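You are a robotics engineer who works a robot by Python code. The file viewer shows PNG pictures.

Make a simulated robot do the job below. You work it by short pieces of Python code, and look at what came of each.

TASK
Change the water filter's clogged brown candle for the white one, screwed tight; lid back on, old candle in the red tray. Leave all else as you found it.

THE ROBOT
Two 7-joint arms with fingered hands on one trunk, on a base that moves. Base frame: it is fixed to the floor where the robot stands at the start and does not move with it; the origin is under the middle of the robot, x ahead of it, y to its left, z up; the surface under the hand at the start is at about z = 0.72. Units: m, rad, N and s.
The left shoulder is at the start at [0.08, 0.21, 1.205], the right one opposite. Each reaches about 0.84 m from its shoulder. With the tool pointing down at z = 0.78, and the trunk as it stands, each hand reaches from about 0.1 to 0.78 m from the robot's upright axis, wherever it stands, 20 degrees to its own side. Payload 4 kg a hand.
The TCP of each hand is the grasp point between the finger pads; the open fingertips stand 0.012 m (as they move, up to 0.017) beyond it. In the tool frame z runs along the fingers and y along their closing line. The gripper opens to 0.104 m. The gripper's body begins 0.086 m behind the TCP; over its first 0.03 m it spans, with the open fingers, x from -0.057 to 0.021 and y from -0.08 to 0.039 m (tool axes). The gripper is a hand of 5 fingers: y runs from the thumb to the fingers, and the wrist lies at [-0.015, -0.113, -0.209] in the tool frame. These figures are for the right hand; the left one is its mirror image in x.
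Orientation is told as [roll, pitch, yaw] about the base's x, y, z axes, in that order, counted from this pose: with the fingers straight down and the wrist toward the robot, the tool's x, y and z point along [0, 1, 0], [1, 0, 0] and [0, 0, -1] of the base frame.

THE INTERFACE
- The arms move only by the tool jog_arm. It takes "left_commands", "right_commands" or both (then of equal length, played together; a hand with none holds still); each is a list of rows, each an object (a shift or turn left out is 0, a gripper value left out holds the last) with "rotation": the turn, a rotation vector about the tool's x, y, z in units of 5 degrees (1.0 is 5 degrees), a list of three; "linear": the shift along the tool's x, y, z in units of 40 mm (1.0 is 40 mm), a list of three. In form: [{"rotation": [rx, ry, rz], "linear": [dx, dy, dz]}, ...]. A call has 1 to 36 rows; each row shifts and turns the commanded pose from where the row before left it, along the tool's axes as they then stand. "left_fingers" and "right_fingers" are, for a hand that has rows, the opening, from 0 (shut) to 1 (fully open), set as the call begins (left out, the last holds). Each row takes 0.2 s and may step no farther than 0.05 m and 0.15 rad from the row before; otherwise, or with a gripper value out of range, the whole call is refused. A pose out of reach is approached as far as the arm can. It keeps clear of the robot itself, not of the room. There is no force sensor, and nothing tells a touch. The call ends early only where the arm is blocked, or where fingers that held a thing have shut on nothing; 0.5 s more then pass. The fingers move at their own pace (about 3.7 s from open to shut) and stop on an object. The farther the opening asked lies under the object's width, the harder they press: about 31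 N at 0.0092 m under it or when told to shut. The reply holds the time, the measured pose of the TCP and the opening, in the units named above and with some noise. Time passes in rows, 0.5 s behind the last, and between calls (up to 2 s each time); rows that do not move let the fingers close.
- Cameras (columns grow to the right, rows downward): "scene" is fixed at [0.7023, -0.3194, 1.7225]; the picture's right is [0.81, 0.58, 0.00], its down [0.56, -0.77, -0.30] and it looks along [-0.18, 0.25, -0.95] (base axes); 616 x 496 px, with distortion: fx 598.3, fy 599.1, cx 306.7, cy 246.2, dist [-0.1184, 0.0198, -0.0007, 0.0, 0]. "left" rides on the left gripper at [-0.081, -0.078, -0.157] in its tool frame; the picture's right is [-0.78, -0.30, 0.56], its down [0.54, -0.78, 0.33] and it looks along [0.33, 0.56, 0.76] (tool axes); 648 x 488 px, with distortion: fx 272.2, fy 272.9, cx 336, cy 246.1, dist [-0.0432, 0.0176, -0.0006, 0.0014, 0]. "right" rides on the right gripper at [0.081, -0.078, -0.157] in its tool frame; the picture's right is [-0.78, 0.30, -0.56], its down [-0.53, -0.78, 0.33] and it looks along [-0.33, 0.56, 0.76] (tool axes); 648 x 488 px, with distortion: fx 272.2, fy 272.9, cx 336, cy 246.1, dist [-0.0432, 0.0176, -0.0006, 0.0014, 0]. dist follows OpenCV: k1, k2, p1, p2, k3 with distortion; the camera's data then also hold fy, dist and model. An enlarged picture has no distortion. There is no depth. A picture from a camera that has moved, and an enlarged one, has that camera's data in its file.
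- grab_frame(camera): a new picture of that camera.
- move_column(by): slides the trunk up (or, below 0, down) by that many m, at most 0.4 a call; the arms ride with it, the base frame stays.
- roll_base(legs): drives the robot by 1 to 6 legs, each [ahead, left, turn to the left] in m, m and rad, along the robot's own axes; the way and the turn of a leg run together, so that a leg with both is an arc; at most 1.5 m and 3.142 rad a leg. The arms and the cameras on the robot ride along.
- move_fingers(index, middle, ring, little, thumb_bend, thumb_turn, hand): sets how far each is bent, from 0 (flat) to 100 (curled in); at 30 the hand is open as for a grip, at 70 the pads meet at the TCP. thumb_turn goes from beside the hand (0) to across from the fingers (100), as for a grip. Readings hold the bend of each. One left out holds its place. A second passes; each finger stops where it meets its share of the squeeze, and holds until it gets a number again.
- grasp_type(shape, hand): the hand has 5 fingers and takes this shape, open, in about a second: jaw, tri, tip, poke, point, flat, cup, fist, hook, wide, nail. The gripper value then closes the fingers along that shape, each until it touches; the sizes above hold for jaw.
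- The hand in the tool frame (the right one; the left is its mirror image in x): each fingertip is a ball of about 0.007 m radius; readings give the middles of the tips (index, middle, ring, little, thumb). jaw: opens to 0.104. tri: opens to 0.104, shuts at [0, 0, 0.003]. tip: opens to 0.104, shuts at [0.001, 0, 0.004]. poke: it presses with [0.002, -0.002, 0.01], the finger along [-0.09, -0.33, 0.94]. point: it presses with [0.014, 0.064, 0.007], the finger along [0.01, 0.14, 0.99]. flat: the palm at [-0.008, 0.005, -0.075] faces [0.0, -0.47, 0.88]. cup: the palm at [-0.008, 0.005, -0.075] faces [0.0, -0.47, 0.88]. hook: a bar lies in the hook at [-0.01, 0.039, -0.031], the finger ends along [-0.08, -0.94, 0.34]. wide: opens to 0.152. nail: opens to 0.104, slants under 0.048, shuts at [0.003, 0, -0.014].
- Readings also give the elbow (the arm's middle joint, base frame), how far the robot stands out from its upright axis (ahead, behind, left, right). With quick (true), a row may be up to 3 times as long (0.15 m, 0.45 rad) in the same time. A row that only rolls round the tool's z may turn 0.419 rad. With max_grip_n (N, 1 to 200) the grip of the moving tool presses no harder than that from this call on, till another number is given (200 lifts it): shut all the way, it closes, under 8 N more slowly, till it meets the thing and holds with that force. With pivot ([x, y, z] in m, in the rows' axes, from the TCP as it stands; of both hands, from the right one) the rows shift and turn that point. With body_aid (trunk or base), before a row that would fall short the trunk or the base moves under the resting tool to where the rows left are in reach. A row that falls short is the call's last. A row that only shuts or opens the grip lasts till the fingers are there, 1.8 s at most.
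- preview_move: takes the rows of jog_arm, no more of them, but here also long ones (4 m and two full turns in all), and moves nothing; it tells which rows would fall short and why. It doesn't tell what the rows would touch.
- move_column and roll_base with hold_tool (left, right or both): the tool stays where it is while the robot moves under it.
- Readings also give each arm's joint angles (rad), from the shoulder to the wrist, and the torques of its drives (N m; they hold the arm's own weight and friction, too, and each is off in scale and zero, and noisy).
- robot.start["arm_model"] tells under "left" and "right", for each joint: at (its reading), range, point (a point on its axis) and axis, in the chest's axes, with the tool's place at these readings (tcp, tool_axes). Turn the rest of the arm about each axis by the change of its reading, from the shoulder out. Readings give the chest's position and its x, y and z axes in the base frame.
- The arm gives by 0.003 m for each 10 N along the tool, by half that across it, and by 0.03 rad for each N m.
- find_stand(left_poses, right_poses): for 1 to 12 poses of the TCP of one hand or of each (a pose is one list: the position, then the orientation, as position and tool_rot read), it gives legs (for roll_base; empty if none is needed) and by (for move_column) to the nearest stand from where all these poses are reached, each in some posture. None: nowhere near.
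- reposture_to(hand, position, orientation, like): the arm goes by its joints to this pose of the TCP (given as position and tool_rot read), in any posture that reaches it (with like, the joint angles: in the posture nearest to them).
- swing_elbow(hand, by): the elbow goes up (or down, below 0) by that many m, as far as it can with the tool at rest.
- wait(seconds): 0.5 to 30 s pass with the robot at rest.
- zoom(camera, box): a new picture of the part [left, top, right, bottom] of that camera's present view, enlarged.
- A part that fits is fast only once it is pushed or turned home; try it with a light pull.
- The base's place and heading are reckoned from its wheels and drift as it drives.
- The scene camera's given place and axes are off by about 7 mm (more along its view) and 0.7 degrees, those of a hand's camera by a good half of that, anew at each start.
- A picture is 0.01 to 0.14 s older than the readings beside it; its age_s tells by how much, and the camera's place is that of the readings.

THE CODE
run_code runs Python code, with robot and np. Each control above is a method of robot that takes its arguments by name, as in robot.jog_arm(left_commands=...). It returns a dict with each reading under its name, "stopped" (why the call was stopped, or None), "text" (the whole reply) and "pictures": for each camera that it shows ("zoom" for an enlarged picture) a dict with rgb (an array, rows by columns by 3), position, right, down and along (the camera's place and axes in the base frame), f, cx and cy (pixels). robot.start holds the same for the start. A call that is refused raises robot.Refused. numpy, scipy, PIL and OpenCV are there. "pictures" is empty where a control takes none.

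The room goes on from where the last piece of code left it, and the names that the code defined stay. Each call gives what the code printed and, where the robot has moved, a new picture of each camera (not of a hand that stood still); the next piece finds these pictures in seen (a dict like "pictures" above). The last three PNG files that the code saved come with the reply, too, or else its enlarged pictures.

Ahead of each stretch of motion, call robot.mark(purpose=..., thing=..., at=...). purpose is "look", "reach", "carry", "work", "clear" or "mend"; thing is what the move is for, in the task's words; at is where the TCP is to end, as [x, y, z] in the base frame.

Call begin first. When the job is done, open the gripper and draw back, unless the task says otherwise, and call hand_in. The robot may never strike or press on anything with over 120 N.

Request:
begin()

```text
The code runs in /workdir/runs/start0.
time_s: 0.0
left_position: [0.5356, 0.0626, 1.1025]
left_tool_rot: [0.0, 0.0, -0.002]
left_opening: 0.1038
left_shape: jaw
left_bend: [30.0, 30.0, 30.0, 30.0, 30.0, 97.0]
left_fingertips: [[-0.0056, 0.058, 0.0033], [0.0116, 0.0598, 0.0041], [0.0279, 0.0604, -0.0001], [0.043, 0.057, -0.0198], [-0.0002, -0.0587, 0.0022]]
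left_joint angles: [-0.756, 1.129, 0.518, 1.642, -0.714, -1.887, -0.157]
left_joint torques: [-0.24, 13.55, -3.36, 2.23, 0.1, 0.7, 0.0]
left_elbow: [0.2652, 0.0258, 1.0622]
right_position: [0.4185, -0.4266, 1.0876]
right_tool_rot: [0.001, 0.002, 0.0]
right_opening: 0.1039
right_shape: jaw
right_bend: [30.0, 30.0, 30.0, 30.0, 30.0, 97.0]
right_fingertips: [[0.0059, 0.0585, 0.0031], [-0.0112, 0.0592, 0.0039], [-0.0276, 0.0584, 0.0002], [-0.0434, 0.0565, -0.0189], [-0.0004, -0.0585, 0.002]]
right_joint angles: [1.337, 1.098, -0.665, 1.833, 1.103, -1.843, 0.028]
right_joint torques: [0.15, 11.84, 3.21, 1.3, 0.04, 0.92, -0.08]
right_elbow: [0.1297, -0.4667, 1.0521]
trunk travel left (down, up): [-0.58, 0.26]
robot x, y, heading: [-0.0023, -0.0029, -0.003]
stands out: [0.612, 0.27, 0.299, 0.535]
chest position: [0.0024, -0.0022, 1.2043]
chest axes: [[1.0, 0.0, -0.0023], [0.0, 1.0, 0.0016], [0.0023, -0.0016, 1.0]]
at 0 s; pictures: scene, right, left
```

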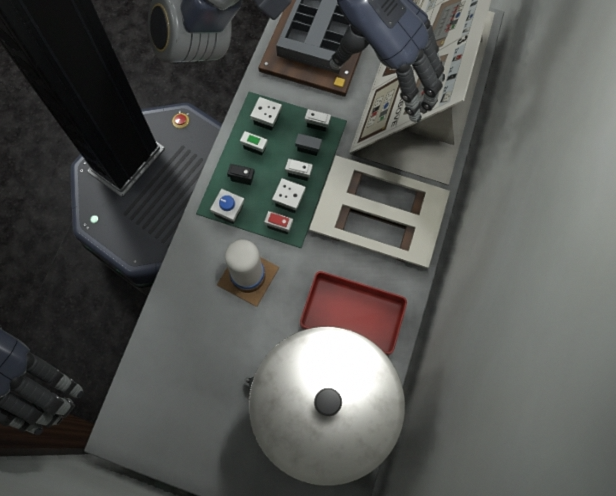

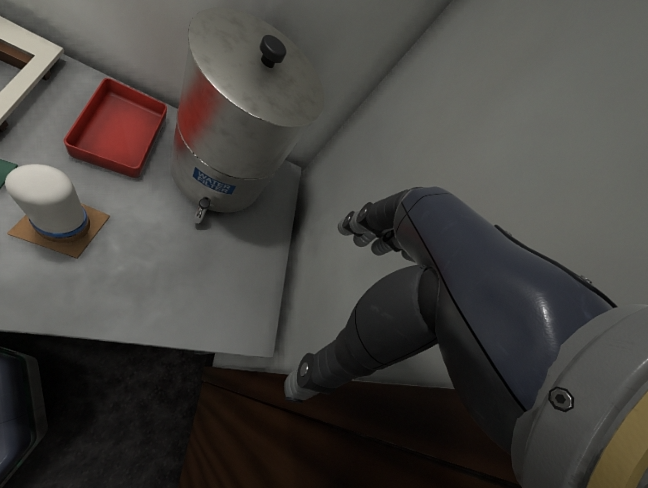

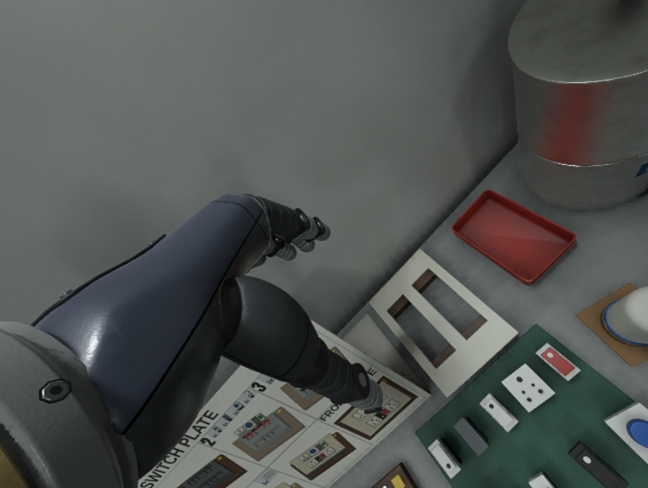

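```python
import json
S=robot.start
print(S.keys())
for k,v in S['pictures'].items():
    print(k,{a:(b if a!='rgb' else b.shape) for a,b in v.items()})
print(json.dumps(S['arm_model'],default=str))
from PIL import Image
z=robot.zoom(camera='scene',box=[200,220,320,320])
print({a:(b if a!='rgb' else b.shape) for a,b in z['pictures']['zoom'].items()})
z2=robot.zoom(camera='scene',box=[220,300,440,496])
z3=robot.zoom(camera='right',box=[0,130,160,290])
```

```text
dict_keys(['stopped', 'text', 'time_s', 'left_position', 'left_tool_rot', 'left_opening', 'left_shape', 'left_bend', 'left_fingertips', 'left_joint angles', 'left_joint torques', 'left_elbow', 'right_position', 'right_tool_rot', 'right_opening', 'right_shape', 'right_bend', 'right_fingertips', 'right_joint angles', 'right_joint torques', 'right_elbow', 'trunk travel left (down, up)', 'robot x, y, heading', 'stands out', 'chest position', 'chest axes', 'pictures', 'arm_model'])
scene {'position': array([ 0.7023, -0.3194,  1.7225]), 'right': array([0.8126, 0.5829, 0.    ]), 'down': array([ 0.5555, -0.7744, -0.303 ]), 'along': array([-0.1766,  0.2462, -0.953 ]), 'f': 598.3, 'cx': 306.7, 'cy': 246.2, 'fy': 599.1, 'dist': array([-0.1184,  0.0198, -0.0007,  0.    ,  0.    ]), 'model': 'radial', 'age_s': 0.073, 'rgb': (496, 616, 3)}
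right {'position': array([ 0.3413, -0.3459,  1.2431]), 'right': array([ 0.2971, -0.7769,  0.5551]), 'down': array([-0.7764, -0.5349, -0.3332]), 'along': array([ 0.5558, -0.332 , -0.7622]), 'f': 272.2, 'cx': 336.0, 'cy': 246.1, 'fy': 272.9, 'dist': array([-0.0432,  0.0176, -0.0006,  0.0014,  0.    ]), 'model': 'radial', 'age_s': 0.05, 'rgb': (488, 648, 3)}
left {'position': array([ 0.458 , -0.0185,  1.2611]), 'right': array([-0.2962, -0.7757, -0.5574]), 'down': array([-0.7771,  0.535 , -0.3315]), 'along': array([ 0.5553,  0.3349, -0.7612]), 'f': 272.2, 'cx': 336.0, 'cy': 246.1, 'fy': 272.9, 'dist': array([-0.0432,  0.0176, -0.0006,  0.0014,  0.    ]), 'model': 'radial', 'age_s': 0.028, 'rgb': (488, 648, 3)}
{"left": {"at": [-0.7559, 1.12993, 0.51924, 1.64201, -0.71454, -1.88635, -0.15795], "range": [[-1.8675, 1.8675], [-1.15192, 2.16421], [-2.56563, 2.56563], [0.03491, 2.56563], [-2.86234, 2.86234], [-2.00713, 2.00713], [-3.00197, 3.00197]], "point": [[0.077, 0.2121, 0.0699], [0.0772, 0.212, -0.0001], [0.1365, 0.1561, -0.0383], [0.2628, 0.0235, -0.1431], [0.3025, 0.0503, -0.0575], [0.4167, 0.0814, 0.1087], [0.459, 0.0812, 0.0529]], "axis": [[-0.0023, 0.0016, 1.0], [-0.6859, -0.7277, -0.0004], [-0.6591, 0.621, 0.4242], [-0.4425, -0.7763, 0.4489], [-0.5597, -0.152, -0.8146], [0.1249, -0.9873, 0.0984], [-0.6051, 0.0028, 0.7962]], "slides": [false, false, false, false, false, false, false], "tcp": [0.531, 0.0656, -0.1001], "tool_axes": [[0.0003, 1.0, -0.0033], [1.0, -0.0003, 0.0041], [0.0041, -0.0033, -1.0]]}, "right": {"at": [1.33675, 1.09746, -0.66567, 1.83347, 1.10375, -1.84289, 0.0274], "range": [[-1.8675, 1.8675], [-1.15192, 2.16421], [-2.56563, 2.56563], [0.03491, 2.56563], [-2.86234, 2.86234], [-2.00713, 2.00713], [-3.00197, 3.00197]], "point": [[0.077, -0.2079, 0.0706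], [0.0772, -0.208, 0.0006], [0.0959, -0.286, -0.0402], [0.1258, -0.4639, -0.1496], [0.1763, -0.4434, -0.0681], [0.2997, -0.4378, 0.0942], [0.342, -0.4379, 0.0385]], "axis": [[0.0023, -0.0016, -1.0], [-0.9727, -0.2319, -0.0019], [0.2074, -0.8665, -0.454], [-0.7011, -0.4553, 0.5488], [0.605, 0.0276, 0.7958], [0.0214, -0.9996, 0.0184], [0.6041, -0.0017, -0.7969]], "slides": [false, false, false, false, false, false, false], "tcp": [0.4138, -0.4233, -0.1147], "tool_axes": [[0.0004, 1.0, -0.0019], [1.0, -0.0004, 0.0029], [0.0029, -0.0019, -1.0]]}}
{'position': array([ 0.7023, -0.3194,  1.7225]), 'right': array([0.8126, 0.5829, 0.    ]), 'down': array([ 0.5555, -0.7744, -0.303 ]), 'along': array([-0.1766,  0.2462, -0.953 ]), 'f': 2981.8, 'cx': 542.0, 'cy': 130.8, 'age_s': 0.073, 'rgb': (500, 616, 3)}
at 0 s; pictures: 002_zoom.png, 003_zoom.png, 004_zoom.png
```

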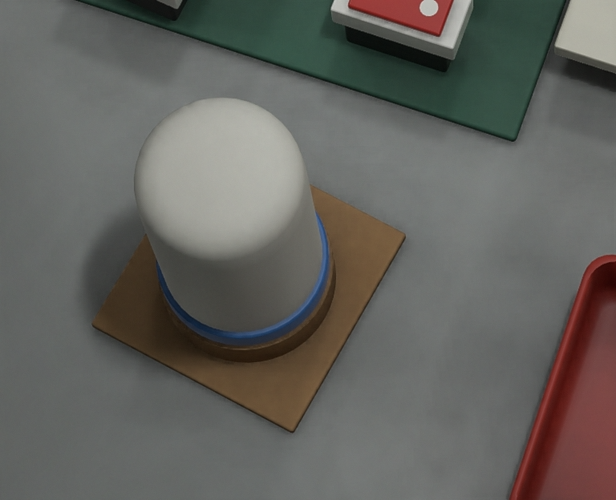

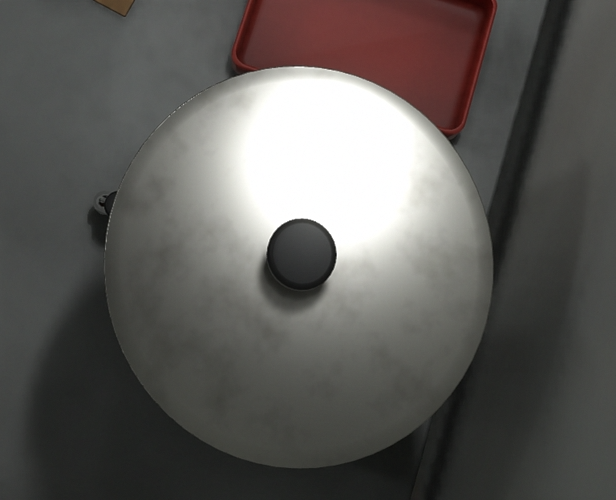

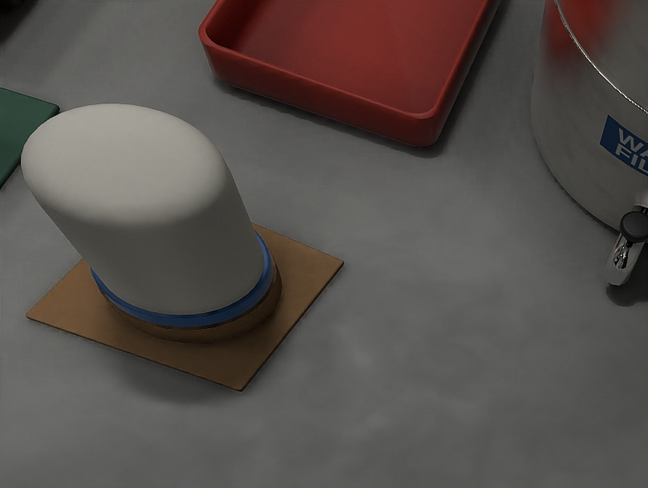

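```python
import cv2
from scipy.spatial.transform import Rotation as Rot
from scipy.optimize import least_squares
Zs={}
Zs['s_candle']=z['pictures']['zoom'];Zs['s_lid']=z2['pictures']['zoom'];Zs['r_candle']=z3['pictures']['zoom']
def zm(name,cam,box):
    Zs[name]=robot.zoom(camera=cam,box=box)['pictures']['zoom']; return Zs[name]
def K(c): return np.array([[c['f'],0,c['cx']],[0,c.get('fy',c['f']),c['cy']],[0,0,1.]])
def camR(c): 
    R=np.array([c['right'],c['down'],c['along']]).T
    u,s,vt=np.linalg.svd(R); return u@vt
def ray(c,uv):
    d=c.get('dist',None)
    p=cv2.undistortPoints(np.array([[uv]],float),K(c),None if d is None else np.array(d,float))[0,0]
    v=camR(c)@np.array([p[0],p[1],1.]); return np.array(c['position']),v/np.linalg.norm(v)
def onz(c,uv,zz):
    o,v=ray(c,uv); return o+v*(zz-o[2])/v[2]
def proj(c,P):
    P=np.atleast_2d(np.array(P,float)); q=(P-c['position'])@camR(c)
    d=c.get('dist',None)
    uv,_=cv2.projectPoints(q,np.zeros(3),np.zeros(3),K(c),np.zeros(5) if d is None else np.array(d,float))
    return uv[:,0]
def tri(*obs):
    A=np.zeros((3,3));b=np.zeros(3);rs=[ray(c,uv) for c,uv in obs]
    for o,v in rs:
        M=np.eye(3)-np.outer(v,v);A+=M;b+=M@o
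    p=np.linalg.solve(A,b)
    return p,[round(float(np.linalg.norm(np.cross(p-o,v))),4) for o,v in rs]
zm('r_filter','right',[140,0,380,250])
zm('r_knob','right',[230,15,320,85])
zm('l_filter','left',[440,0,648,290])
```

```text
at 0 s; pictures: 005_zoom.png, 006_zoom.png, 007_zoom.png
```

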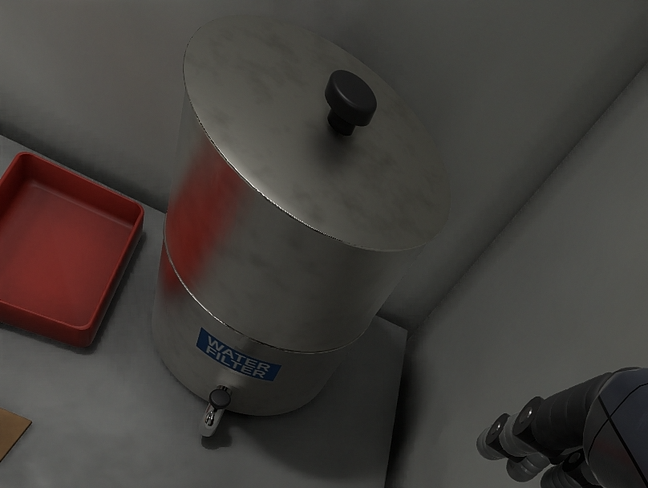

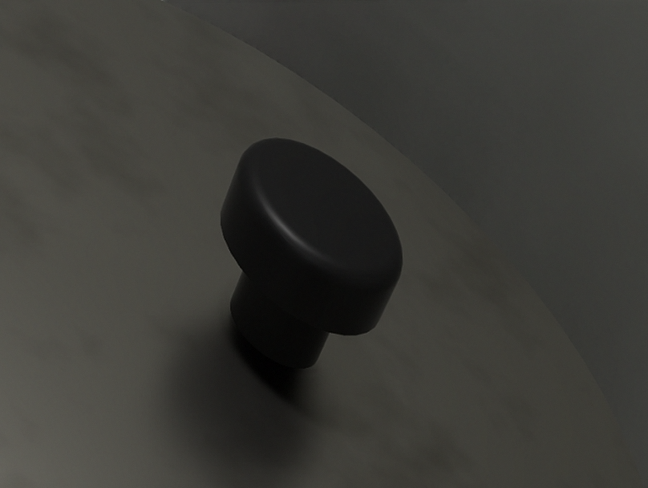

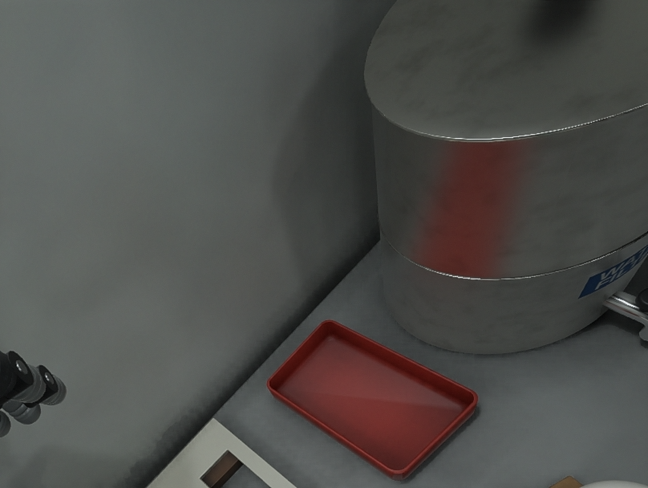

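```python
P0=S['pictures']; sc=P0['scene']
print('knob top',tri((Zs['s_lid'],(301.5,254)),(Zs['r_knob'],(326,208))))
for a,b in [((93,324),(27,315)),((293,432),(241,390)),((405,236),(344,262))]:
    print('card',tri((Zs['s_candle'],a),(Zs['r_candle'],b)))
print('mat corner',tri((Zs['s_candle'],(516,139)),(Zs['r_candle'],(59,106)),(P0['left'],(536,324))))
print('candle top',tri((Zs['s_candle'],(220,172)),(Zs['r_candle'],(122,155))))
print('tray corners')
print(tri((sc,(319,272)),(P0['right'],(65,142)),(P0['left'],(531,284))))
print(tri((sc,(406,299)),(P0['right'],(106,78)),(P0['left'],(453,229))))
print(tri((P0['right'],(167,104)),(P0['left'],(490,190))))
print(tri((P0['right'],(139,171)),(P0['left'],(577,237))))
print('table corner',tri((sc,(85,451)),(P0['right'],(273,357))))
for uv in [(85,451),(197,495),(160,270),(270,20)]: print(onz(sc,uv,0.72))
for uv in [(273,357),(302,166),(0,331),(65,55)]: print(onz(P0['right'],uv,0.72))
zm('s_knob','scene',[300,378,356,424])
zm('s_tray','scene',[290,255,420,365])
zm('l_candle','left',[548,270,648,380])
```

```text
knob top (array([ 0.69984591, -0.26966349,  1.02982601]), [0.0067, 0.0067])
card (array([ 0.43040978, -0.1870808 ,  0.82013674]), [0.041, 0.041])
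card (array([ 0.46900069, -0.15814815,  0.56098353]), [0.0227, 0.0227])
card (array([ 0.50766854, -0.14698988,  0.71969193]), [0.0277, 0.0277])
mat corner (array([ 0.50759585, -0.05928022,  0.73039843]), [0.0121, 0.0083, 0.006])
candle top (array([ 0.4658126 , -0.15593695,  0.85878143]), [0.0088, 0.0088])
tray corners
(array([ 0.56053505, -0.08471305,  0.76039321]), [0.0121, 0.0091, 0.008])
(array([ 0.70577493, -0.03839904,  0.76059682]), [0.0117, 0.0094, 0.0051])
(array([ 0.7223723 , -0.12473891,  0.77974006]), [0.0035, 0.0035])
(array([ 0.58415794, -0.17113747,  0.76533987]), [0.0021, 0.0021])
table corner (array([ 0.42650501, -0.54914535,  0.70638644]), [0.0101, 0.0101])
[ 0.42681714 -0.55593316  0.72      ]
[ 0.61643138 -0.49868918  0.72      ]
[ 0.33348834 -0.24545454  0.72      ]
[0.17438724 0.28827968 0.72      ]
[ 0.42644094 -0.53389275  0.72      ]
[ 0.87411524 -0.40063893  0.72      ]
[ 0.31789413 -0.18526625  0.72      ]
[0.72894628 0.06069516 0.72      ]
at 0 s; pictures: 008_zoom.png, 009_zoom.png, 010_zoom.png
```

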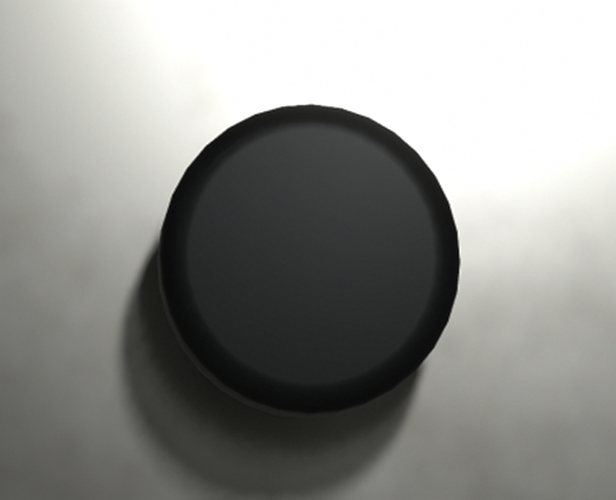

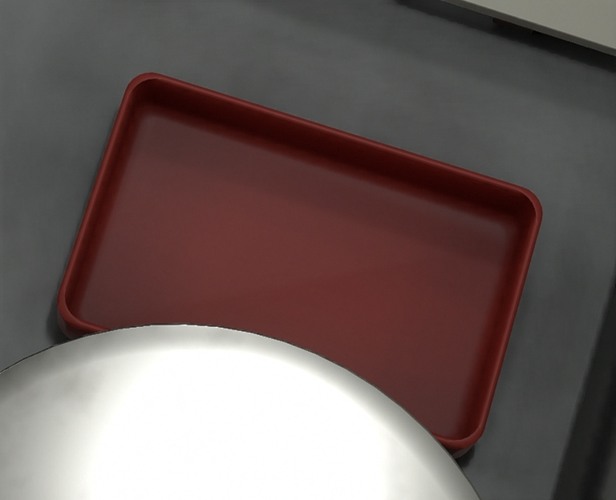

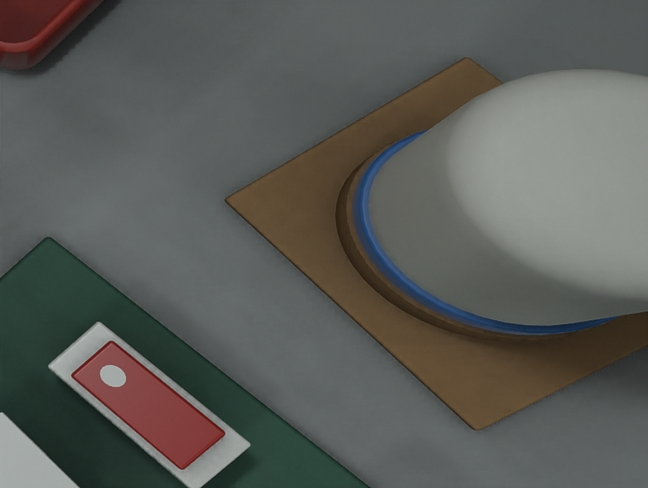

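```python
zm('s_plate','scene',[295,140,460,280])
zm('l_plate','left',[355,235,555,410])
zm('r_plate','right',[0,0,200,200])
```

```text
at 0 s; pictures: 011_zoom.png, 012_zoom.png, 013_zoom.png
```

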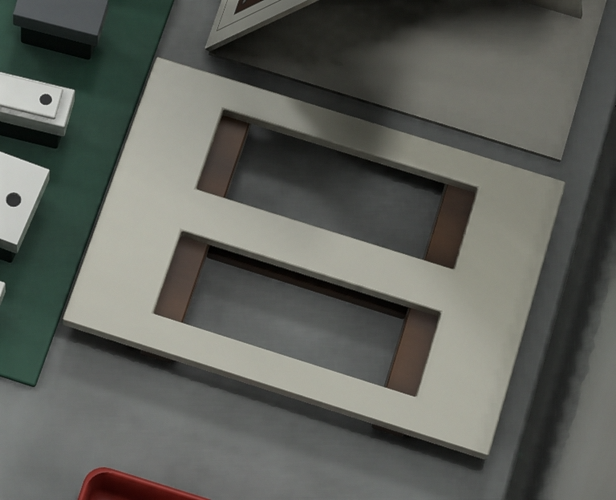

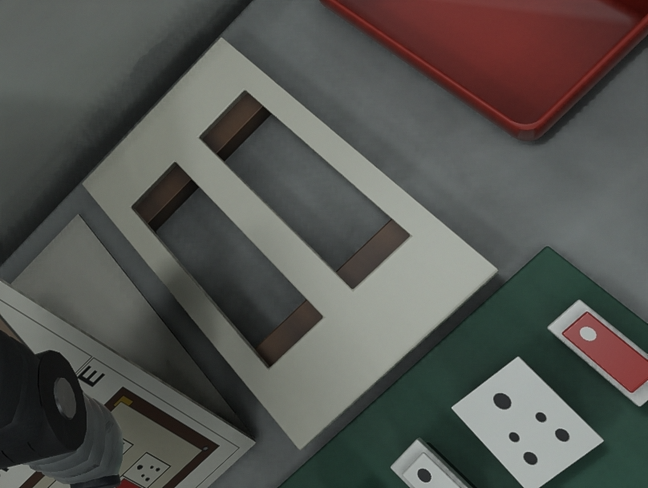

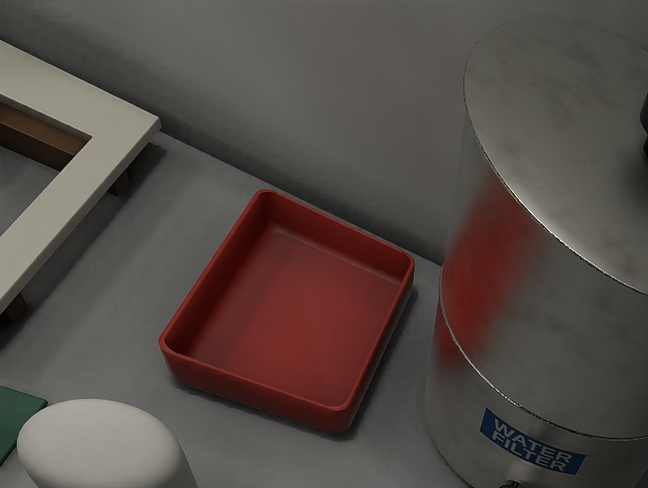

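```python
zm('s_mat','scene',[185,85,360,255])
zm('l_mat','left',[405,310,648,488])
zm('r_fing','right',[260,180,460,420])
```

```text
at 0 s; pictures: 014_zoom.png, 015_zoom.png, 016_zoom.png
```

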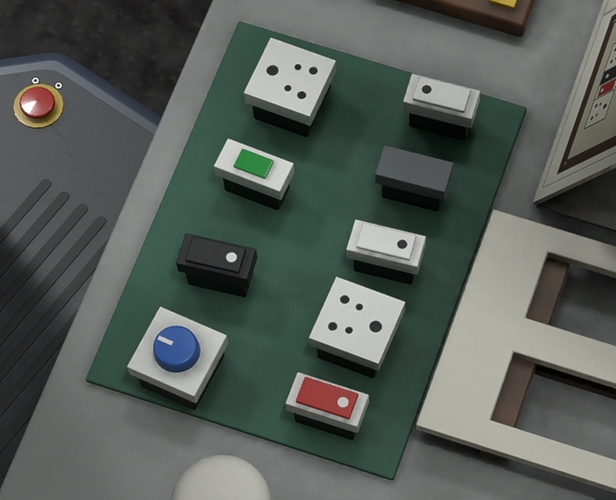

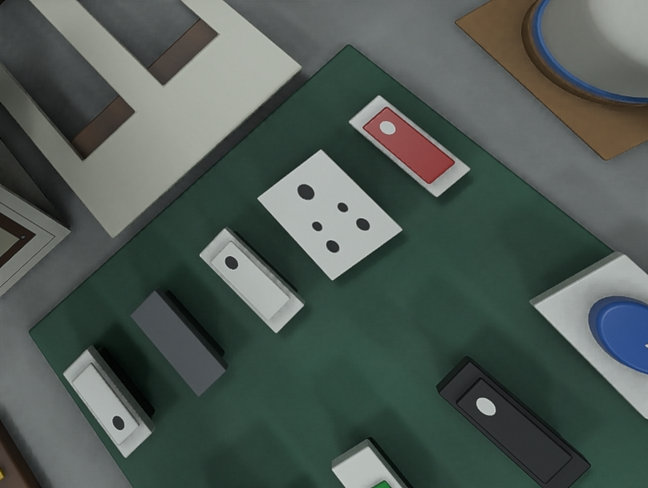

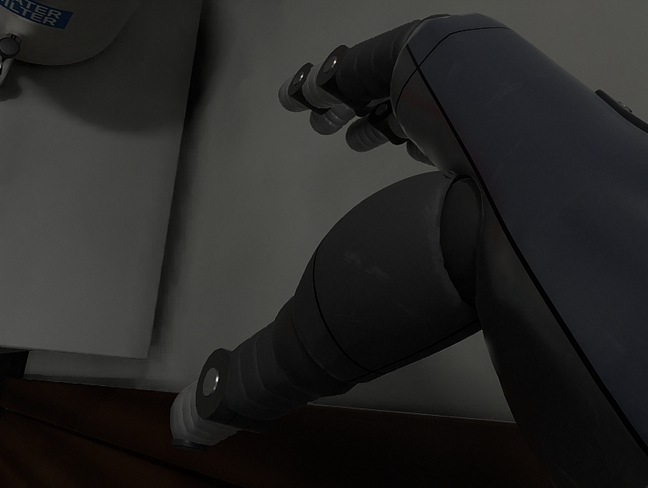

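```python
Zs['s_full']=P0['scene'];Zs['r_full']=P0['right'];Zs['l_full']=P0['left']
obs={
'cardA':[('s_candle',(93,324)),('r_candle',(241,389))],
'cardB':[('s_candle',(293,431)),('r_candle',(344,262)),('l_candle',(467,58))],
'cardC':[('s_candle',(405,235)),('l_candle',(226,200))],
'cardD':[('r_candle',(27,315)),('l_candle',(477,430))],
'mat1':[('s_candle',(516,139)),('r_candle',(59,106)),('l_candle',(49,237))],
'mat2':[('s_mat',(526,108)),('l_mat',(29,331))],
'pl1':[('s_plate',(487,456)),('l_plate',(221,38)),('r_plate',(158,118))],
'pl2':[('s_plate',(64,320)),('l_plate',(497,270))],
'pl3':[('s_plate',(157,58)),('l_plate',(301,449))],
'pl4':[('s_plate',(565,182)),('l_plate',(82,184))],
'pl5':[('s_plate',(417,396)),('l_plate',(245,90)),('r_plate',(92,137))],
'pl6':[('s_plate',(153,313)),('l_plate',(411,236))],
'pl7':[('s_plate',(223,108)),('l_plate',(269,368))],
'pl8':[('s_plate',(478,187)),('l_plate',(132,207))],
'd1':[('s_mat',(343,402)),('l_mat',(387.5,127.5))],
'd2':[('s_mat',(375.5,326)),('l_mat',(305.5,191.5))],
'd3':[('s_mat',(402,244)),('l_mat',(231.5,262.5))],
'd4':[('s_mat',(427,89.5)),('l_mat',(118.5,423))],
'd5':[('s_mat',(231.5,257.5)),('l_mat',(485.5,406))],
'knob':[('s_knob',(310,254)),('r_knob',(326,205))],
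'tc':[('s_full',(85,451)),('r_fing',(147,358))],
}
def adj(c,p):
    c=dict(c); R=Rot.from_rotvec(p[3:]).as_matrix()@camR(c)
    c['position']=np.array(c['position'])+p[:3]; c['right'],c['down'],c['along']=R.T; return c
names=list(obs)
X0=np.array([tri(*[(Zs[n],uv) for n,uv in obs[k]])[0] for k in names])
ci={'s':0,'r':1,'l':2}
def res(x):
    cp=x[:18].reshape(3,6);X=x[18:].reshape(-1,3);r=[]
    cs={n:adj(c,cp[ci[n[0]]]) for n,c in Zs.items()}
    for k,p in zip(names,X):
        for n,uv in obs[k]:
            r+=list((proj(cs[n],p)[0]-uv)/1.0)
    r+=list(cp[0,:3]/np.array([.005,.005,.009]))+list(cp[0,3:]/0.008)
    for i in (1,2): r+=list(cp[i,:3]/.003)+list(cp[i,3:]/0.005)
    zc=X[[0,1,2,3],2]; r+=list((zc-zc.mean())/0.0003)
    zc=X[6:14,2]; r+=list((zc-zc.mean())/0.0003)
    r+=[(X[4,2]-X[5,2])/0.0003,(X[0,2]-0.002-X[-1,2])/0.001,(X[4,2]-X[0,2])/0.001]
    return np.array(r)
sol=least_squares(res,np.r_[np.zeros(18),X0.ravel()],x_scale=0.01)
cp=sol.x[:18].reshape(3,6);print(np.round(cp,4), sol.cost)
for k,p in zip(names,sol.x[18:].reshape(-1,3)): print(k,np.round(p,4))
print(np.round(sol.fun,1))
```

```text
[[-0.0036  0.001   0.001   0.0146  0.0016  0.0003]
 [-0.0012 -0.0007  0.0024 -0.0081  0.002   0.0016]
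 [ 0.0025  0.0004 -0.0025  0.0014 -0.0024 -0.0001]] 10.8300933344088
cardA [ 0.4282 -0.1932  0.7306]
cardB [ 0.5064 -0.1831  0.7306]
cardC [ 0.496  -0.105   0.7306]
cardD [ 0.4179 -0.1153  0.7306]
mat1 [ 0.5065 -0.0545  0.7305]
mat2 [0.4282 0.2009 0.7305]
pl1 [0.7066 0.0366 0.7564]
pl2 [ 0.5032 -0.0256  0.7563]
pl3 [0.4591 0.1165 0.7564]
pl4 [0.6628 0.1796 0.7564]
pl5 [0.6633 0.0416 0.7564]
pl6 [0.5362 0.0024 0.7564]
pl7 [0.5024 0.1128 0.7564]
pl8 [0.6292 0.1514 0.7564]
d1 [ 0.4617 -0.0427  0.7675]
d2 [0.4481 0.0087 0.7646]
d3 [0.4299 0.0608 0.767 ]
d4 [0.3791 0.158  0.7631]
d5 [ 0.3516 -0.0066  0.7662]
knob [ 0.6964 -0.2648  1.0319]
tc [ 0.423  -0.5373  0.7283]
[ 0.3  0.1 -0.1  0.4 -0.1  0.2  0.2 -0.7  0.1  0.4  0.3 -0.3  0.3 -0.1
 -0.2  0.6 -0.1 -0.3 -1.1  0.5 -0.2 -0.3 -0.7 -0.2  0.3  0.   0.3  0.1
  0.6 -1.1  0.8 -0.2  0.6  0.5  0.2 -0.5  0.4 -0.3 -0.3 -0.1 -0.2 -0.2
  0.2 -0.4  0.6 -0.3 -0.3  0.3 -0.4  0.3  0.1 -0.3 -0.2  0.  -0.2 -0.1
  0.1  0.7 -0.3  0.7 -0.2  0.3 -0.4  0.2  0.1 -0.   0.1  0.   0.3 -0.
  0.2  0.1  0.1 -0.   0.1  0.  -0.2  0.1 -0.1 -0.   0.2  0.   0.1  0.1
 -0.   0.1 -0.1 -0.1 -0.3 -1.   0.5 -0.3 -0.7  0.2  0.1  1.8  0.2  0.
 -0.4 -0.2  0.8 -1.6  0.4  0.3  0.8  0.1 -0.8  0.3 -0.5 -0.  -0.  -0.
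 -0.1  0.1  0.  -0.1 -0.  -0.  -0.  -0.   0.1  0.  -0.   0.3 -0.1]
at 0 s; pictures: none, as the robot has not moved
```

```python
C={n:adj(c,cp[ci[n[0]]]) for n,c in Zs.items()}
def circ(cx,cy,z,r,n=180):
    t=np.linspace(0,2*np.pi,n); return np.c_[cx+r*np.cos(t),cy+r*np.sin(t),np.full(n,z)]
def fitcirc(ob,x0,fix=None):
    def f(x):
        r=[]
        for c,pts in ob:
            uv=proj(c,circ(*x,n=3000))
            for p in pts:
                d=np.linalg.norm(uv-p,axis=1).min(); q=onz(c,p,x[2])
                r.append(d*np.sign(np.hypot(q[0]-x[0],q[1]-x[1])-x[3]))
        if fix:
            for i,v in fix.items(): r.append((x[i]-v)*1e4)
        return r
    s=least_squares(f,x0,x_scale=0.01,diff_step=1e-3); return np.round(s.x,4),np.round(s.fun,1)
print('lid',fitcirc([(C['s_lid'],[(300,66),(104,265),(493,265),(300,468),(160,125),(436,410)]),(C['r_filter'],[(183,65),(215,146),(262,193),(330,238),(390,251)]),(C['l_filter'],[(364,75),(400,127),(480,140),(560,130),(640,105)])],[0.696,-0.265,1.0,0.095]))
print('knob',fitcirc([(C['s_knob'],[(310,104),(159,258),(460,258),(310,413)])],[0.696,-0.265,1.025,0.015],fix={2:1.025}))
print('seam',fitcirc([(C['r_filter'],[(165,240),(185,287),(230,326),(280,348),(320,352)]),(C['l_filter'],[(410,261),(450,275),(500,279),(560,271),(620,249)])],[0.696,-0.265,.85,0.095]))
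print('bottom',fitcirc([(C['r_filter'],[(153,335),(170,375),(260,416),(300,407)]),(C['l_filter'],[(410,335),(450,351),(500,353),(560,340)])],[0.696,-0.265,.73,0.095]))
print('blue',fitcirc([(C['s_candle'],[(164,290),(200,335),(245,346),(300,324),(329,265)]),(C['r_candle'],[(100,288),(140,320),(190,328),(240,313),(272,270)]),(C['l_candle'],[(390,148),(354,210),(390,277),(460,322),(540,334)])],[0.46,-0.15,.75,0.03]))
print('holder',fitcirc([(C['s_candle'],[(200,349),(245,362),(300,339),(335,280)]),(C['r_candle'],[(140,331),(200,341),(250,326),(281,285)]),(C['l_candle'],[(336,215),(380,287),(450,330)])],[0.46,-0.15,.73,0.03],fix={2:0.7306}))
def show(c,curves,name,pts=(),gain=1.0,scale=1):
    im=np.clip(c['rgb']*float(gain),0,255).astype(np.uint8).copy()
    if scale!=1: im=cv2.resize(im,None,fx=scale,fy=scale,interpolation=cv2.INTER_CUBIC)
    cols=[(0,255,0),(255,0,255),(0,255,255),(255,255,0),(255,128,0)]
    for i,P in enumerate(curves):
        uv=(proj(c,P)+.5)*scale-.5
        for p in uv[::2]:
            if np.all(np.abs(p)<5000): cv2.circle(im,(int(round(p[0])),int(round(p[1]))),0,cols[i%5],-1)
    for P in pts:
        p=(proj(c,P)[0]+.5)*scale-.5; cv2.drawMarker(im,(int(round(p[0])),int(round(p[1]))),(255,0,0),cv2.MARKER_CROSS,9,1)
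    Image.fromarray(im).save(name); return im
cv=[circ(0.4621,-0.1492,z,0.0275) for z in (0.755,0.83,0.845)]
for n in ('s_candle','r_candle','l_candle'): show(C[n],cv,n+'.png',gain=1.4)
for n,pts in [('s_tray',[(131,66),(547,194),(480,456),(52,326)]),('r_plate',[(259,186),(419,254),(348,414),(156,347)]),('l_filter',[(328,317),(483,396),(401,479),(263,384)])]:
    print(n,[np.round(onz(C[n],p,0.755)[:2],4) for p in pts])
```

```text
lid (array([ 0.6963, -0.2656,  0.9983,  0.0925]), array([ 0.5, -0.7,  0.9, -0.5, -0.7, -0.3,  1.8,  1.8,  0.2,  2.6,  1.1,
       -0.7, -0.1, -1. , -1.1, -2.5]))
knob (array([ 0.6965, -0.2646,  1.025 ,  0.0161]), array([-0.4,  0.4,  0.4, -0.4,  0. ]))
seam (array([ 0.696 , -0.2661,  0.8641,  0.0912]), array([-0.4,  1.1, -0.4, -0.1,  0.3,  0.1, -0.4, -0.2,  0.3, -0.3]))
bottom (array([ 0.6965, -0.2661,  0.7289,  0.0891]), array([-0.2,  2.3,  0.1, -0.2,  0.4, -0.4, -1.6, -0.4]))
blue (array([ 0.4619, -0.1493,  0.752 ,  0.0288]), array([-1.3,  0.3,  1. ,  0.6, -0. ,  2. ,  1.9,  1.7, -1.4, -1.8,  0.9,
        0.2, -2. ,  0.2, -1.3]))
holder (array([ 0.4621, -0.1492,  0.7306,  0.0289]), array([ 2.1,  1. , -3.7,  1. ,  2.4, -0.9, -2.9,  0.3,  2.7, -3.8,  0.5,
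        0.3]))
s_tray [array([ 0.5542, -0.0775]), array([ 0.7069, -0.0279]), array([ 0.7391, -0.1227]), array([ 0.5877, -0.174 ])]
r_plate [array([ 0.71  , -0.0256]), array([ 0.7472, -0.1194]), array([ 0.5915, -0.1714]), array([ 0.5606, -0.0753])]
l_filter [array([ 0.7405, -0.1267]), array([ 0.5885, -0.1745]), array([ 0.5555, -0.0799]), array([ 0.7116, -0.0304])]
at 0 s; pictures: s_candle.png, r_candle.png, l_candle.png
```

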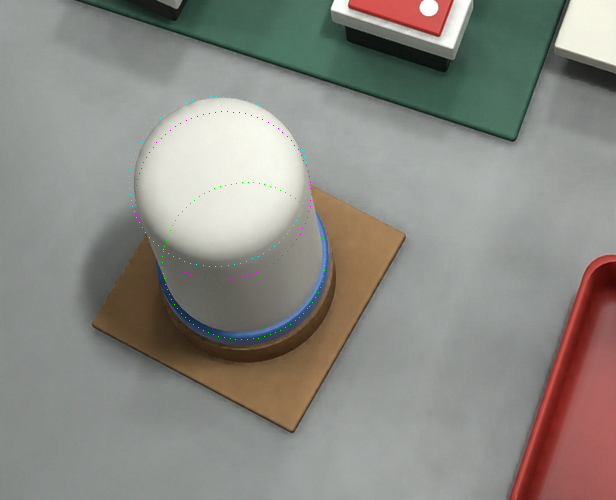

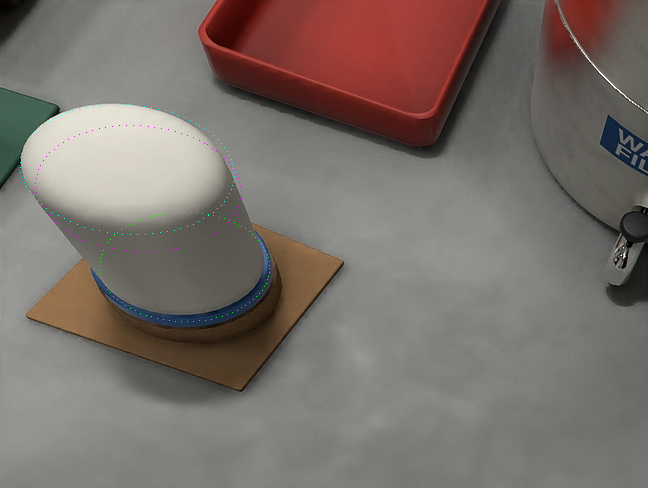

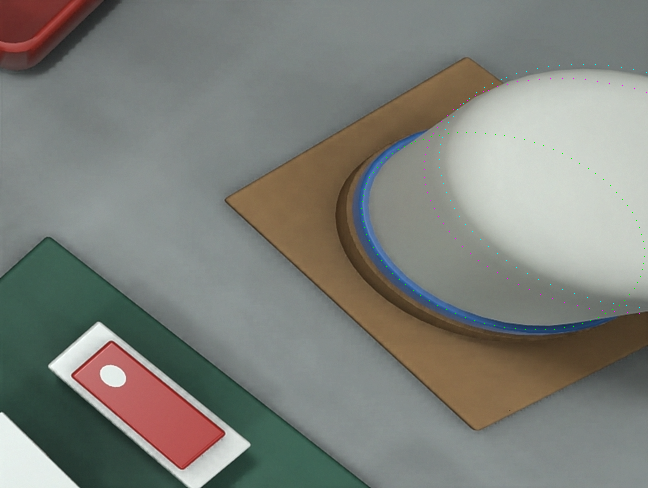

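```python
U=np.array([0.956,0.293,0]);V=np.array([-0.293,0.956,0])
def uvz(p): return np.round([p@U,p@V,p[2]],3)
print('door foot',[uvz(onz(C['r_full'],p,0.0)) for p in [(212,368),(203,378),(180,486),(215,354)]])
print('door foot scene',[uvz(onz(C['s_full'],p,0.0)) for p in [(75,415),(93,422)]])
print('table',[uvz(onz(C['r_full'],p,0.728)) for p in [(273,357),(302,166),(0,331),(65,55)]])
print('tap',tri((C['s_lid'],(96,203)),(C['r_filter'],(207,425))), uvz(tri((C['s_lid'],(96,203)),(C['r_filter'],(207,425)))[0]))
print('base',[np.round(onz(C['s_full'],p,0.25),3) for p in [(72,162),(75,235),(135,277),(183,103),(220,125),(140,110)]])
print('base r',[np.round(onz(C['r_full'],p,0.25),3) for p in [(38,362),(46,430),(0,480),(5,346)]])
R0=np.array([[0,1,0],[1,0,0],[0,0,-1.]]).T
def Rof(rpy): return Rot.from_euler('xyz',rpy).as_matrix()@R0
def rpyof(R): return Rot.from_matrix(R@R0.T).as_euler('xyz')
AM=S['arm_model']
def fk(side,q,chest):
    m=AM[side];R=np.eye(3);t=np.zeros(3);pts=[];axs=[]
    for i in range(7):
        a=np.array(m['axis'][i]);a=a/np.linalg.norm(a);p=np.array(m['point'][i])
        pts.append(R@p+t);axs.append(R@a)
        Ri=Rot.from_rotvec(a*(q[i]-m['at'][i])).as_matrix()
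        t=R@(p-Ri@p)+t;R=R@Ri
    cpos,cax=chest;A=np.array(cax).T
    return cpos+A@(R@m['tcp']+t),A@R@np.array(m['tool_axes']).T,np.array(pts)@A.T+cpos,np.array(axs)@A.T
ch0=(np.array(S['chest position']),np.array(S['chest axes']))
p,R,pts,axs=fk('right',S['right_joint angles'],ch0);print(p,pts,np.linalg.norm(pts[1]-pts[3]),np.linalg.norm(pts[5]-pts[3]))
def rows_between(p0,Ra,p1,Rb):
    return {'linear':list(map(float,Ra.T@(np.array(p1)-p0)/0.04)),'rotation':list(map(float,Rot.from_matrix(Ra.T@Rb).as_rotvec()/np.radians(5)))}
pr=np.array(S['right_position']);Rr=Rof(S['right_tool_rot'])
for sgn in (1,-1):
    rows=[rows_between(pr,Rr,[0.696,-0.265,0.96],Rof([0,0,0]))]+[{'rotation':[0,0,2*sgn]}]*12
    print(robot.preview_move(right_commands=rows))
print(robot.find_stand(right_poses=[[0.696,-0.265,z,0,0,y] for y in (-1.2,-.6,0,.6,1.2) for z in (0.95,1.12)]))
```

```text
door foot [array([ 0.218, -0.679,  0.   ]), array([ 0.18 , -0.654,  0.   ]), array([-0.153, -0.661,  0.   ]), array([ 0.27 , -0.678,  0.   ])]
door foot scene [array([-0.058, -0.653,  0.   ]), array([-0.001, -0.653,  0.   ])]
table [array([ 0.248, -0.638,  0.728]), array([ 0.709, -0.64 ,  0.728]), array([ 0.245, -0.276,  0.728]), array([ 0.702, -0.164,  0.728])]
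tap (array([ 0.57066252, -0.29305272,  0.76168923]), [0.0021, 0.0021]) [ 0.46  -0.447  0.762]
base [array([-0.249, -0.096,  0.25 ]), array([-0.094, -0.249,  0.25 ]), array([ 0.113, -0.241,  0.25 ]), array([-0.114,  0.228,  0.25 ]), array([0.017, 0.233, 0.25 ]), array([-0.201,  0.139,  0.25 ])]
base r [array([ 0.26 , -0.153,  0.25 ]), array([ 0.146, -0.262,  0.25 ]), array([ 0.059, -0.255,  0.25 ]), array([ 0.269, -0.08 ,  0.25 ])]
[ 0.41591351 -0.42577635  1.08823149] [[ 0.07956238 -0.21021296  1.27439026]
 [ 0.07960138 -0.21020097  1.20438964]
 [ 0.09819318 -0.28816185  1.1634651 ]
 [ 0.12782024 -0.46594573  1.0538014 ]
 [ 0.17848426 -0.44561264  1.13524176]
 [ 0.30218225 -0.44036359  1.29732737]
 [ 0.34437642 -0.44046275  1.24154685]] 0.3006779973349704 0.30060182191132523
{'stopped': None, 'text': 'right hand would fall short: row 11, 12, 13 (row 11: joint 4 at its end (1 is at the shoulder); short by 0.002 m and 0.192 rad; no clear posture reaches the last pose from here; it does with the base 0.2 m ahead and 0.0 to the left; it does with the tool turned by [0.14, -0.506, 0.0] rad about the base axes; with body_aid the robot looks for a place from which the rows are in reach)\nright fingertips at the last pose, as now bent (base frame): [[0.672, -0.317, 0.958], [0.656, -0.31, 0.957], [0.642, -0.301, 0.961], [0.63, -0.292, 0.98], [0.725, -0.213, 0.959]]', 'right hand would fall short': 'row 11, 12, 13 (row 11: joint 4 at its end (1 is at the shoulder); short by 0.002 m and 0.192 rad; no clear posture reaches the last pose from here; it does with the base 0.2 m ahead and 0.0 to the left; it does with the tool turned by [0.14, -0.506, 0.0] rad about the base axes; with body_aid the robot looks for a place from which the rows are in reach)', 'right fingertips at the last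 pose, as now bent (base frame)': [[0.672, -0.317, 0.958], [0.656, -0.31, 0.957], [0.642, -0.301, 0.961], [0.63, -0.292, 0.98], [0.725, -0.213, 0.959]], 'pictures': {}}
{'stopped': None, 'text': 'right hand would fall short: row 8, 9, 10, 11, 12, 13 (row 8: joint 4 at its end (1 is at the shoulder); short by 0.002 m and 0.105 rad; no clear posture reaches the last pose from here; it does with the base 0.2 m ahead and 0.0 to the left; with body_aid the robot looks for a place from which the rows are in reach)\nright fingertips at the last pose, as now bent (base frame): [[0.661, -0.217, 0.958], [0.676, -0.208, 0.957], [0.69, -0.199, 0.961], [0.704, -0.193, 0.98], [0.725, -0.315, 0.959]]', 'right hand would fall short': 'row 8, 9, 10, 11, 12, 13 (row 8: joint 4 at its end (1 is at the shoulder); short by 0.002 m and 0.105 rad; no clear posture reaches the last pose from here; it does with the base 0.2 m ahead and 0.0 to the left; with body_aid the robot looks for a place from which the rows are in reach)', 'right fingertips at the last pose, as now bent (base frame)': [[0.661, -0.217, 0.958], [0.676, -0.208, 0.957], [0.69, -0.199, 0.961], [0.704, -0.193, 0.98], [0.725, -0.315, 0.959]], 'pictures': {}}
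{'stopped': None, 'text': 'legs: [[0.15, -0.075, 0.0]]\nby: 0.0', 'legs': [[0.15, -0.075, 0.0]], 'by': 0.0, 'pictures': {}}
at 0 s; pictures: scene
```

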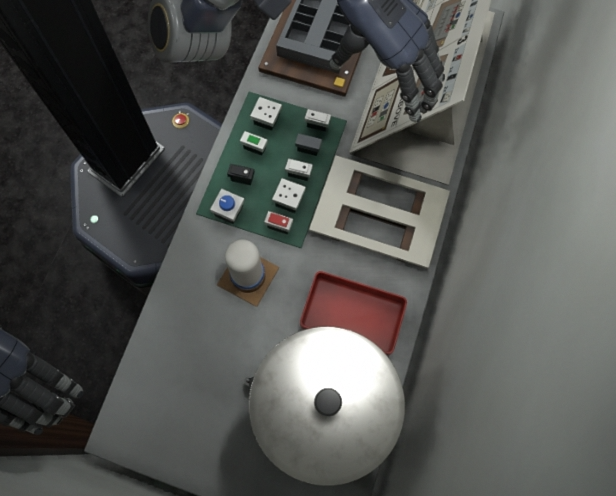

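```python
from scipy.spatial.transform import Slerp
cmd={'p':np.array(S['right_position']),'R':Rof([0,0,0])}
LOG=[]
def yawR(deg): return Rof([0,0,np.radians(deg)])
def to_rows(poses,p=None,R=None):
    p=cmd['p'] if p is None else p;R=cmd['R'] if R is None else R;rows=[]
    for p1,R1 in poses:
        rows.append(rows_between(p,R,p1,R1));p,R=np.array(p1,float),R1
    return rows
def prof(n,ramp=0.3):
    t=(np.arange(n)+.5)/n;v=np.minimum(1,np.minimum(t,1-t)/ramp+0.12);s=np.cumsum(v);return s/s[-1]
def path(wps,R1=None,step=0.035,rstep=0.12,rad=0.04,rspan=(0,1),p0=None,Ra=None):
    p0=cmd['p'] if p0 is None else p0;Ra=cmd['R'] if Ra is None else Ra
    R1=Ra if R1 is None else R1
    W=[np.array(p0,float)]+[np.array(w,float) for w in wps];pts=[W[0]]
    for i in range(1,len(W)-1):
        a,b,c=W[i-1],W[i],W[i+1];la,lc=np.linalg.norm(a-b),np.linalg.norm(c-b)
        r=rad[i-1] if hasattr(rad,'__len__') else rad
        A=b+(a-b)/la*min(r,la*(0.5 if i>1 else 0.9));B=b+(c-b)/lc*min(r,lc*(0.5 if i<len(W)-2 else 0.9))
        for t in np.linspace(0,1,20): pts.append((1-t)**2*A+2*t*(1-t)*b+t*t*B)
    pts.append(W[-1]);pts=np.array(pts);d=np.r_[0,np.cumsum(np.linalg.norm(np.diff(pts,axis=0),axis=1)+1e-9)]
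    sl=Slerp([0,1],Rot.from_matrix([Ra,R1]));ang=np.linalg.norm(Rot.from_matrix(Ra.T@R1).as_rotvec())/(rspan[1]-rspan[0])
    n=1
    while True:
        s=prof(n);m=np.diff(np.r_[0,s]).max()
        if m*d[-1]<=step and m*ang<=rstep: break
        n+=1
    return [(np.array([np.interp(x*d[-1],d,pts[:,k]) for k in range(3)]),sl(np.clip((x-rspan[0])/(rspan[1]-rspan[0]),0,1)).as_matrix()) for x in s]
def rep(r):
    pm=np.array(r['right_position']);Rm=Rof(r['right_tool_rot'])
    print('t',r['time_s'],'stopped',r['stopped'],'pos',pm,'rot',np.round(np.degrees(r['right_tool_rot']),1),'open',r['right_opening'])
    print('  err mm',np.round((pm-cmd['p'])*1000,1),'deg',np.round(np.degrees(Rot.from_matrix(Rm@cmd['R'].T).as_rotvec()),2),'elbow',r['right_elbow'],'chest',r['chest position'])
    print('  q',r['right_joint angles'],'tau',r['right_joint torques']);print('  bend',r['right_bend'],'tips',r['right_fingertips'])
def run(poses,fingers=None,check=True,**kw):
    global last
    rows=to_rows(poses);assert len(rows)<=36,len(rows)
    if check:
        pv=robot.preview_move(right_commands=rows)
        if 'fall short' in pv['text'] and 'row ' in pv['text']: raise RuntimeError(pv['text'])
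    if fingers is not None: kw['right_fingers']=fingers
    r=robot.jog_arm(right_commands=rows,**kw)
    cmd['p'],cmd['R']=np.array(poses[-1][0],float),poses[-1][1]
    last=r;LOG.append((r,cmd['p'].copy(),cmd['R'].copy()));rep(r)
    if r['stopped']: print(r['text'])
    return r
def hold(n): return [(cmd['p'].copy(),cmd['R'].copy())]*n
# hand-camera correction, kept in the camera's own axes
Rc0=camR(P0['right']);hc=np.r_[Rc0.T@cp[1,:3],Rc0.T@cp[1,3:]]
def fixr(c,h=None):
    h=hc if h is None else h;R=camR(c);return adj(c,np.r_[R@h[:3],R@h[3:]])
def fixs(c): return adj(c,cp[0])
tgt=[0.6964,-0.263,1.062]
ps=path([[0.68,-0.272,1.09],tgt],yawR(0),rad=0.05)
print(len(ps),robot.preview_move(right_commands=to_rows(ps))['text'])
robot.mark(purpose='reach',thing="the water filter's lid",at=[0.6964,-0.263,1.028])
r=run(ps,fingers=0.6)
zm('r1_knob','right',[230,230,390,350])
```

```text
13 every row is in reach
right fingertips at the last pose, as now bent (base frame): [[0.754, -0.256, 1.059], [0.755, -0.273, 1.058], [0.755, -0.29, 1.062], [0.753, -0.305, 1.081], [0.637, -0.262, 1.061]]
t 3.8 stopped None pos [ 0.697  -0.2648  1.0628] rot [0.1 0.1 0. ] open 0.0632
  err mm [ 0.6 -1.8  0.8] deg [ 0.06  0.11 -0.  ] elbow [0.3275, -0.3685, 1.1387] chest [0.0023, -0.0015, 1.2054]
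  q [0.515, 1.388, -0.881, 0.991, 0.824, -1.382, 0.257] tau [0.31, 16.59, 3.72, 3.21, -0.18, 0.77, -0.04]
  bend [46.0, 46.0, 46.0, 46.0, 46.0, 100.0] tips [[0.0062, 0.0378, 0.0046], [-0.011, 0.0387, 0.0044], [-0.0275, 0.0391, 0.0], [-0.043, 0.0411, -0.0121], [-0.0001, -0.0391, 0.0033]]
at 4 s; pictures: scene, right, 024_zoom.png
```

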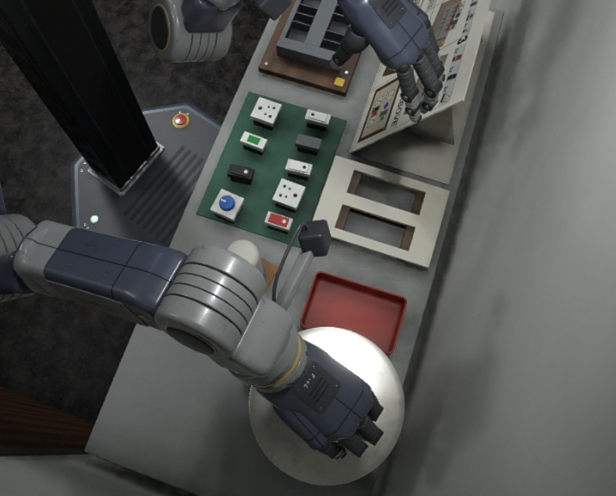

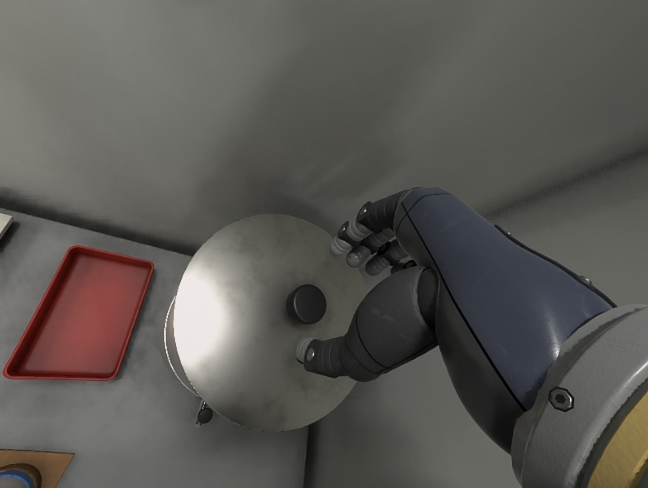

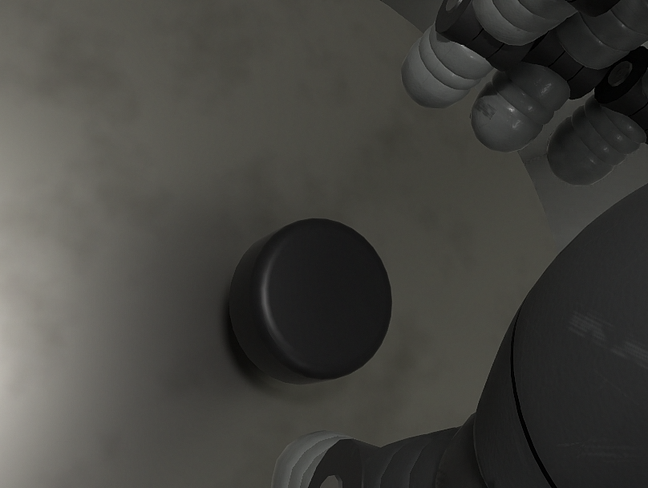

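```python
Zs['r1_full']=seen['right']
c=fixr(Zs['r1_knob'])
print(tri((c,(325,296)),(C['s_knob'],(310,254)),(C['r_knob'],(326,205))))
def tipsw(r): return np.array(r['right_position'])+np.array(r['right_fingertips'])@Rof(r['right_tool_rot']).T
show(c,[circ(0.6964,-0.2648,1.030,0.016),circ(0.6964,-0.2648,1.019,0.016)],'a.png',pts=tipsw(r),gain=2)
show(fixr(Zs['r1_full']),[circ(0.6963,-0.2656,0.9983,0.0925,400),circ(0.6963,-0.2656,0.864,0.0912,400)],'b.png',pts=[[0.5064,-0.1831,0.7306],[0.7066,0.0366,0.7564]],gain=1.3,scale=2)
show(C['r_knob'],[circ(0.6964,-0.2648,1.030,0.016),circ(0.6964,-0.2648,1.019,0.016),circ(0.6964,-0.2648,1.004,0.009)],'c.png',gain=2)
```

```text
(array([ 0.6957075 , -0.26494134,  1.03187418]), [0.001, 0.0007, 0.0004])
at 4 s; pictures: a.png, b.png, c.png
```

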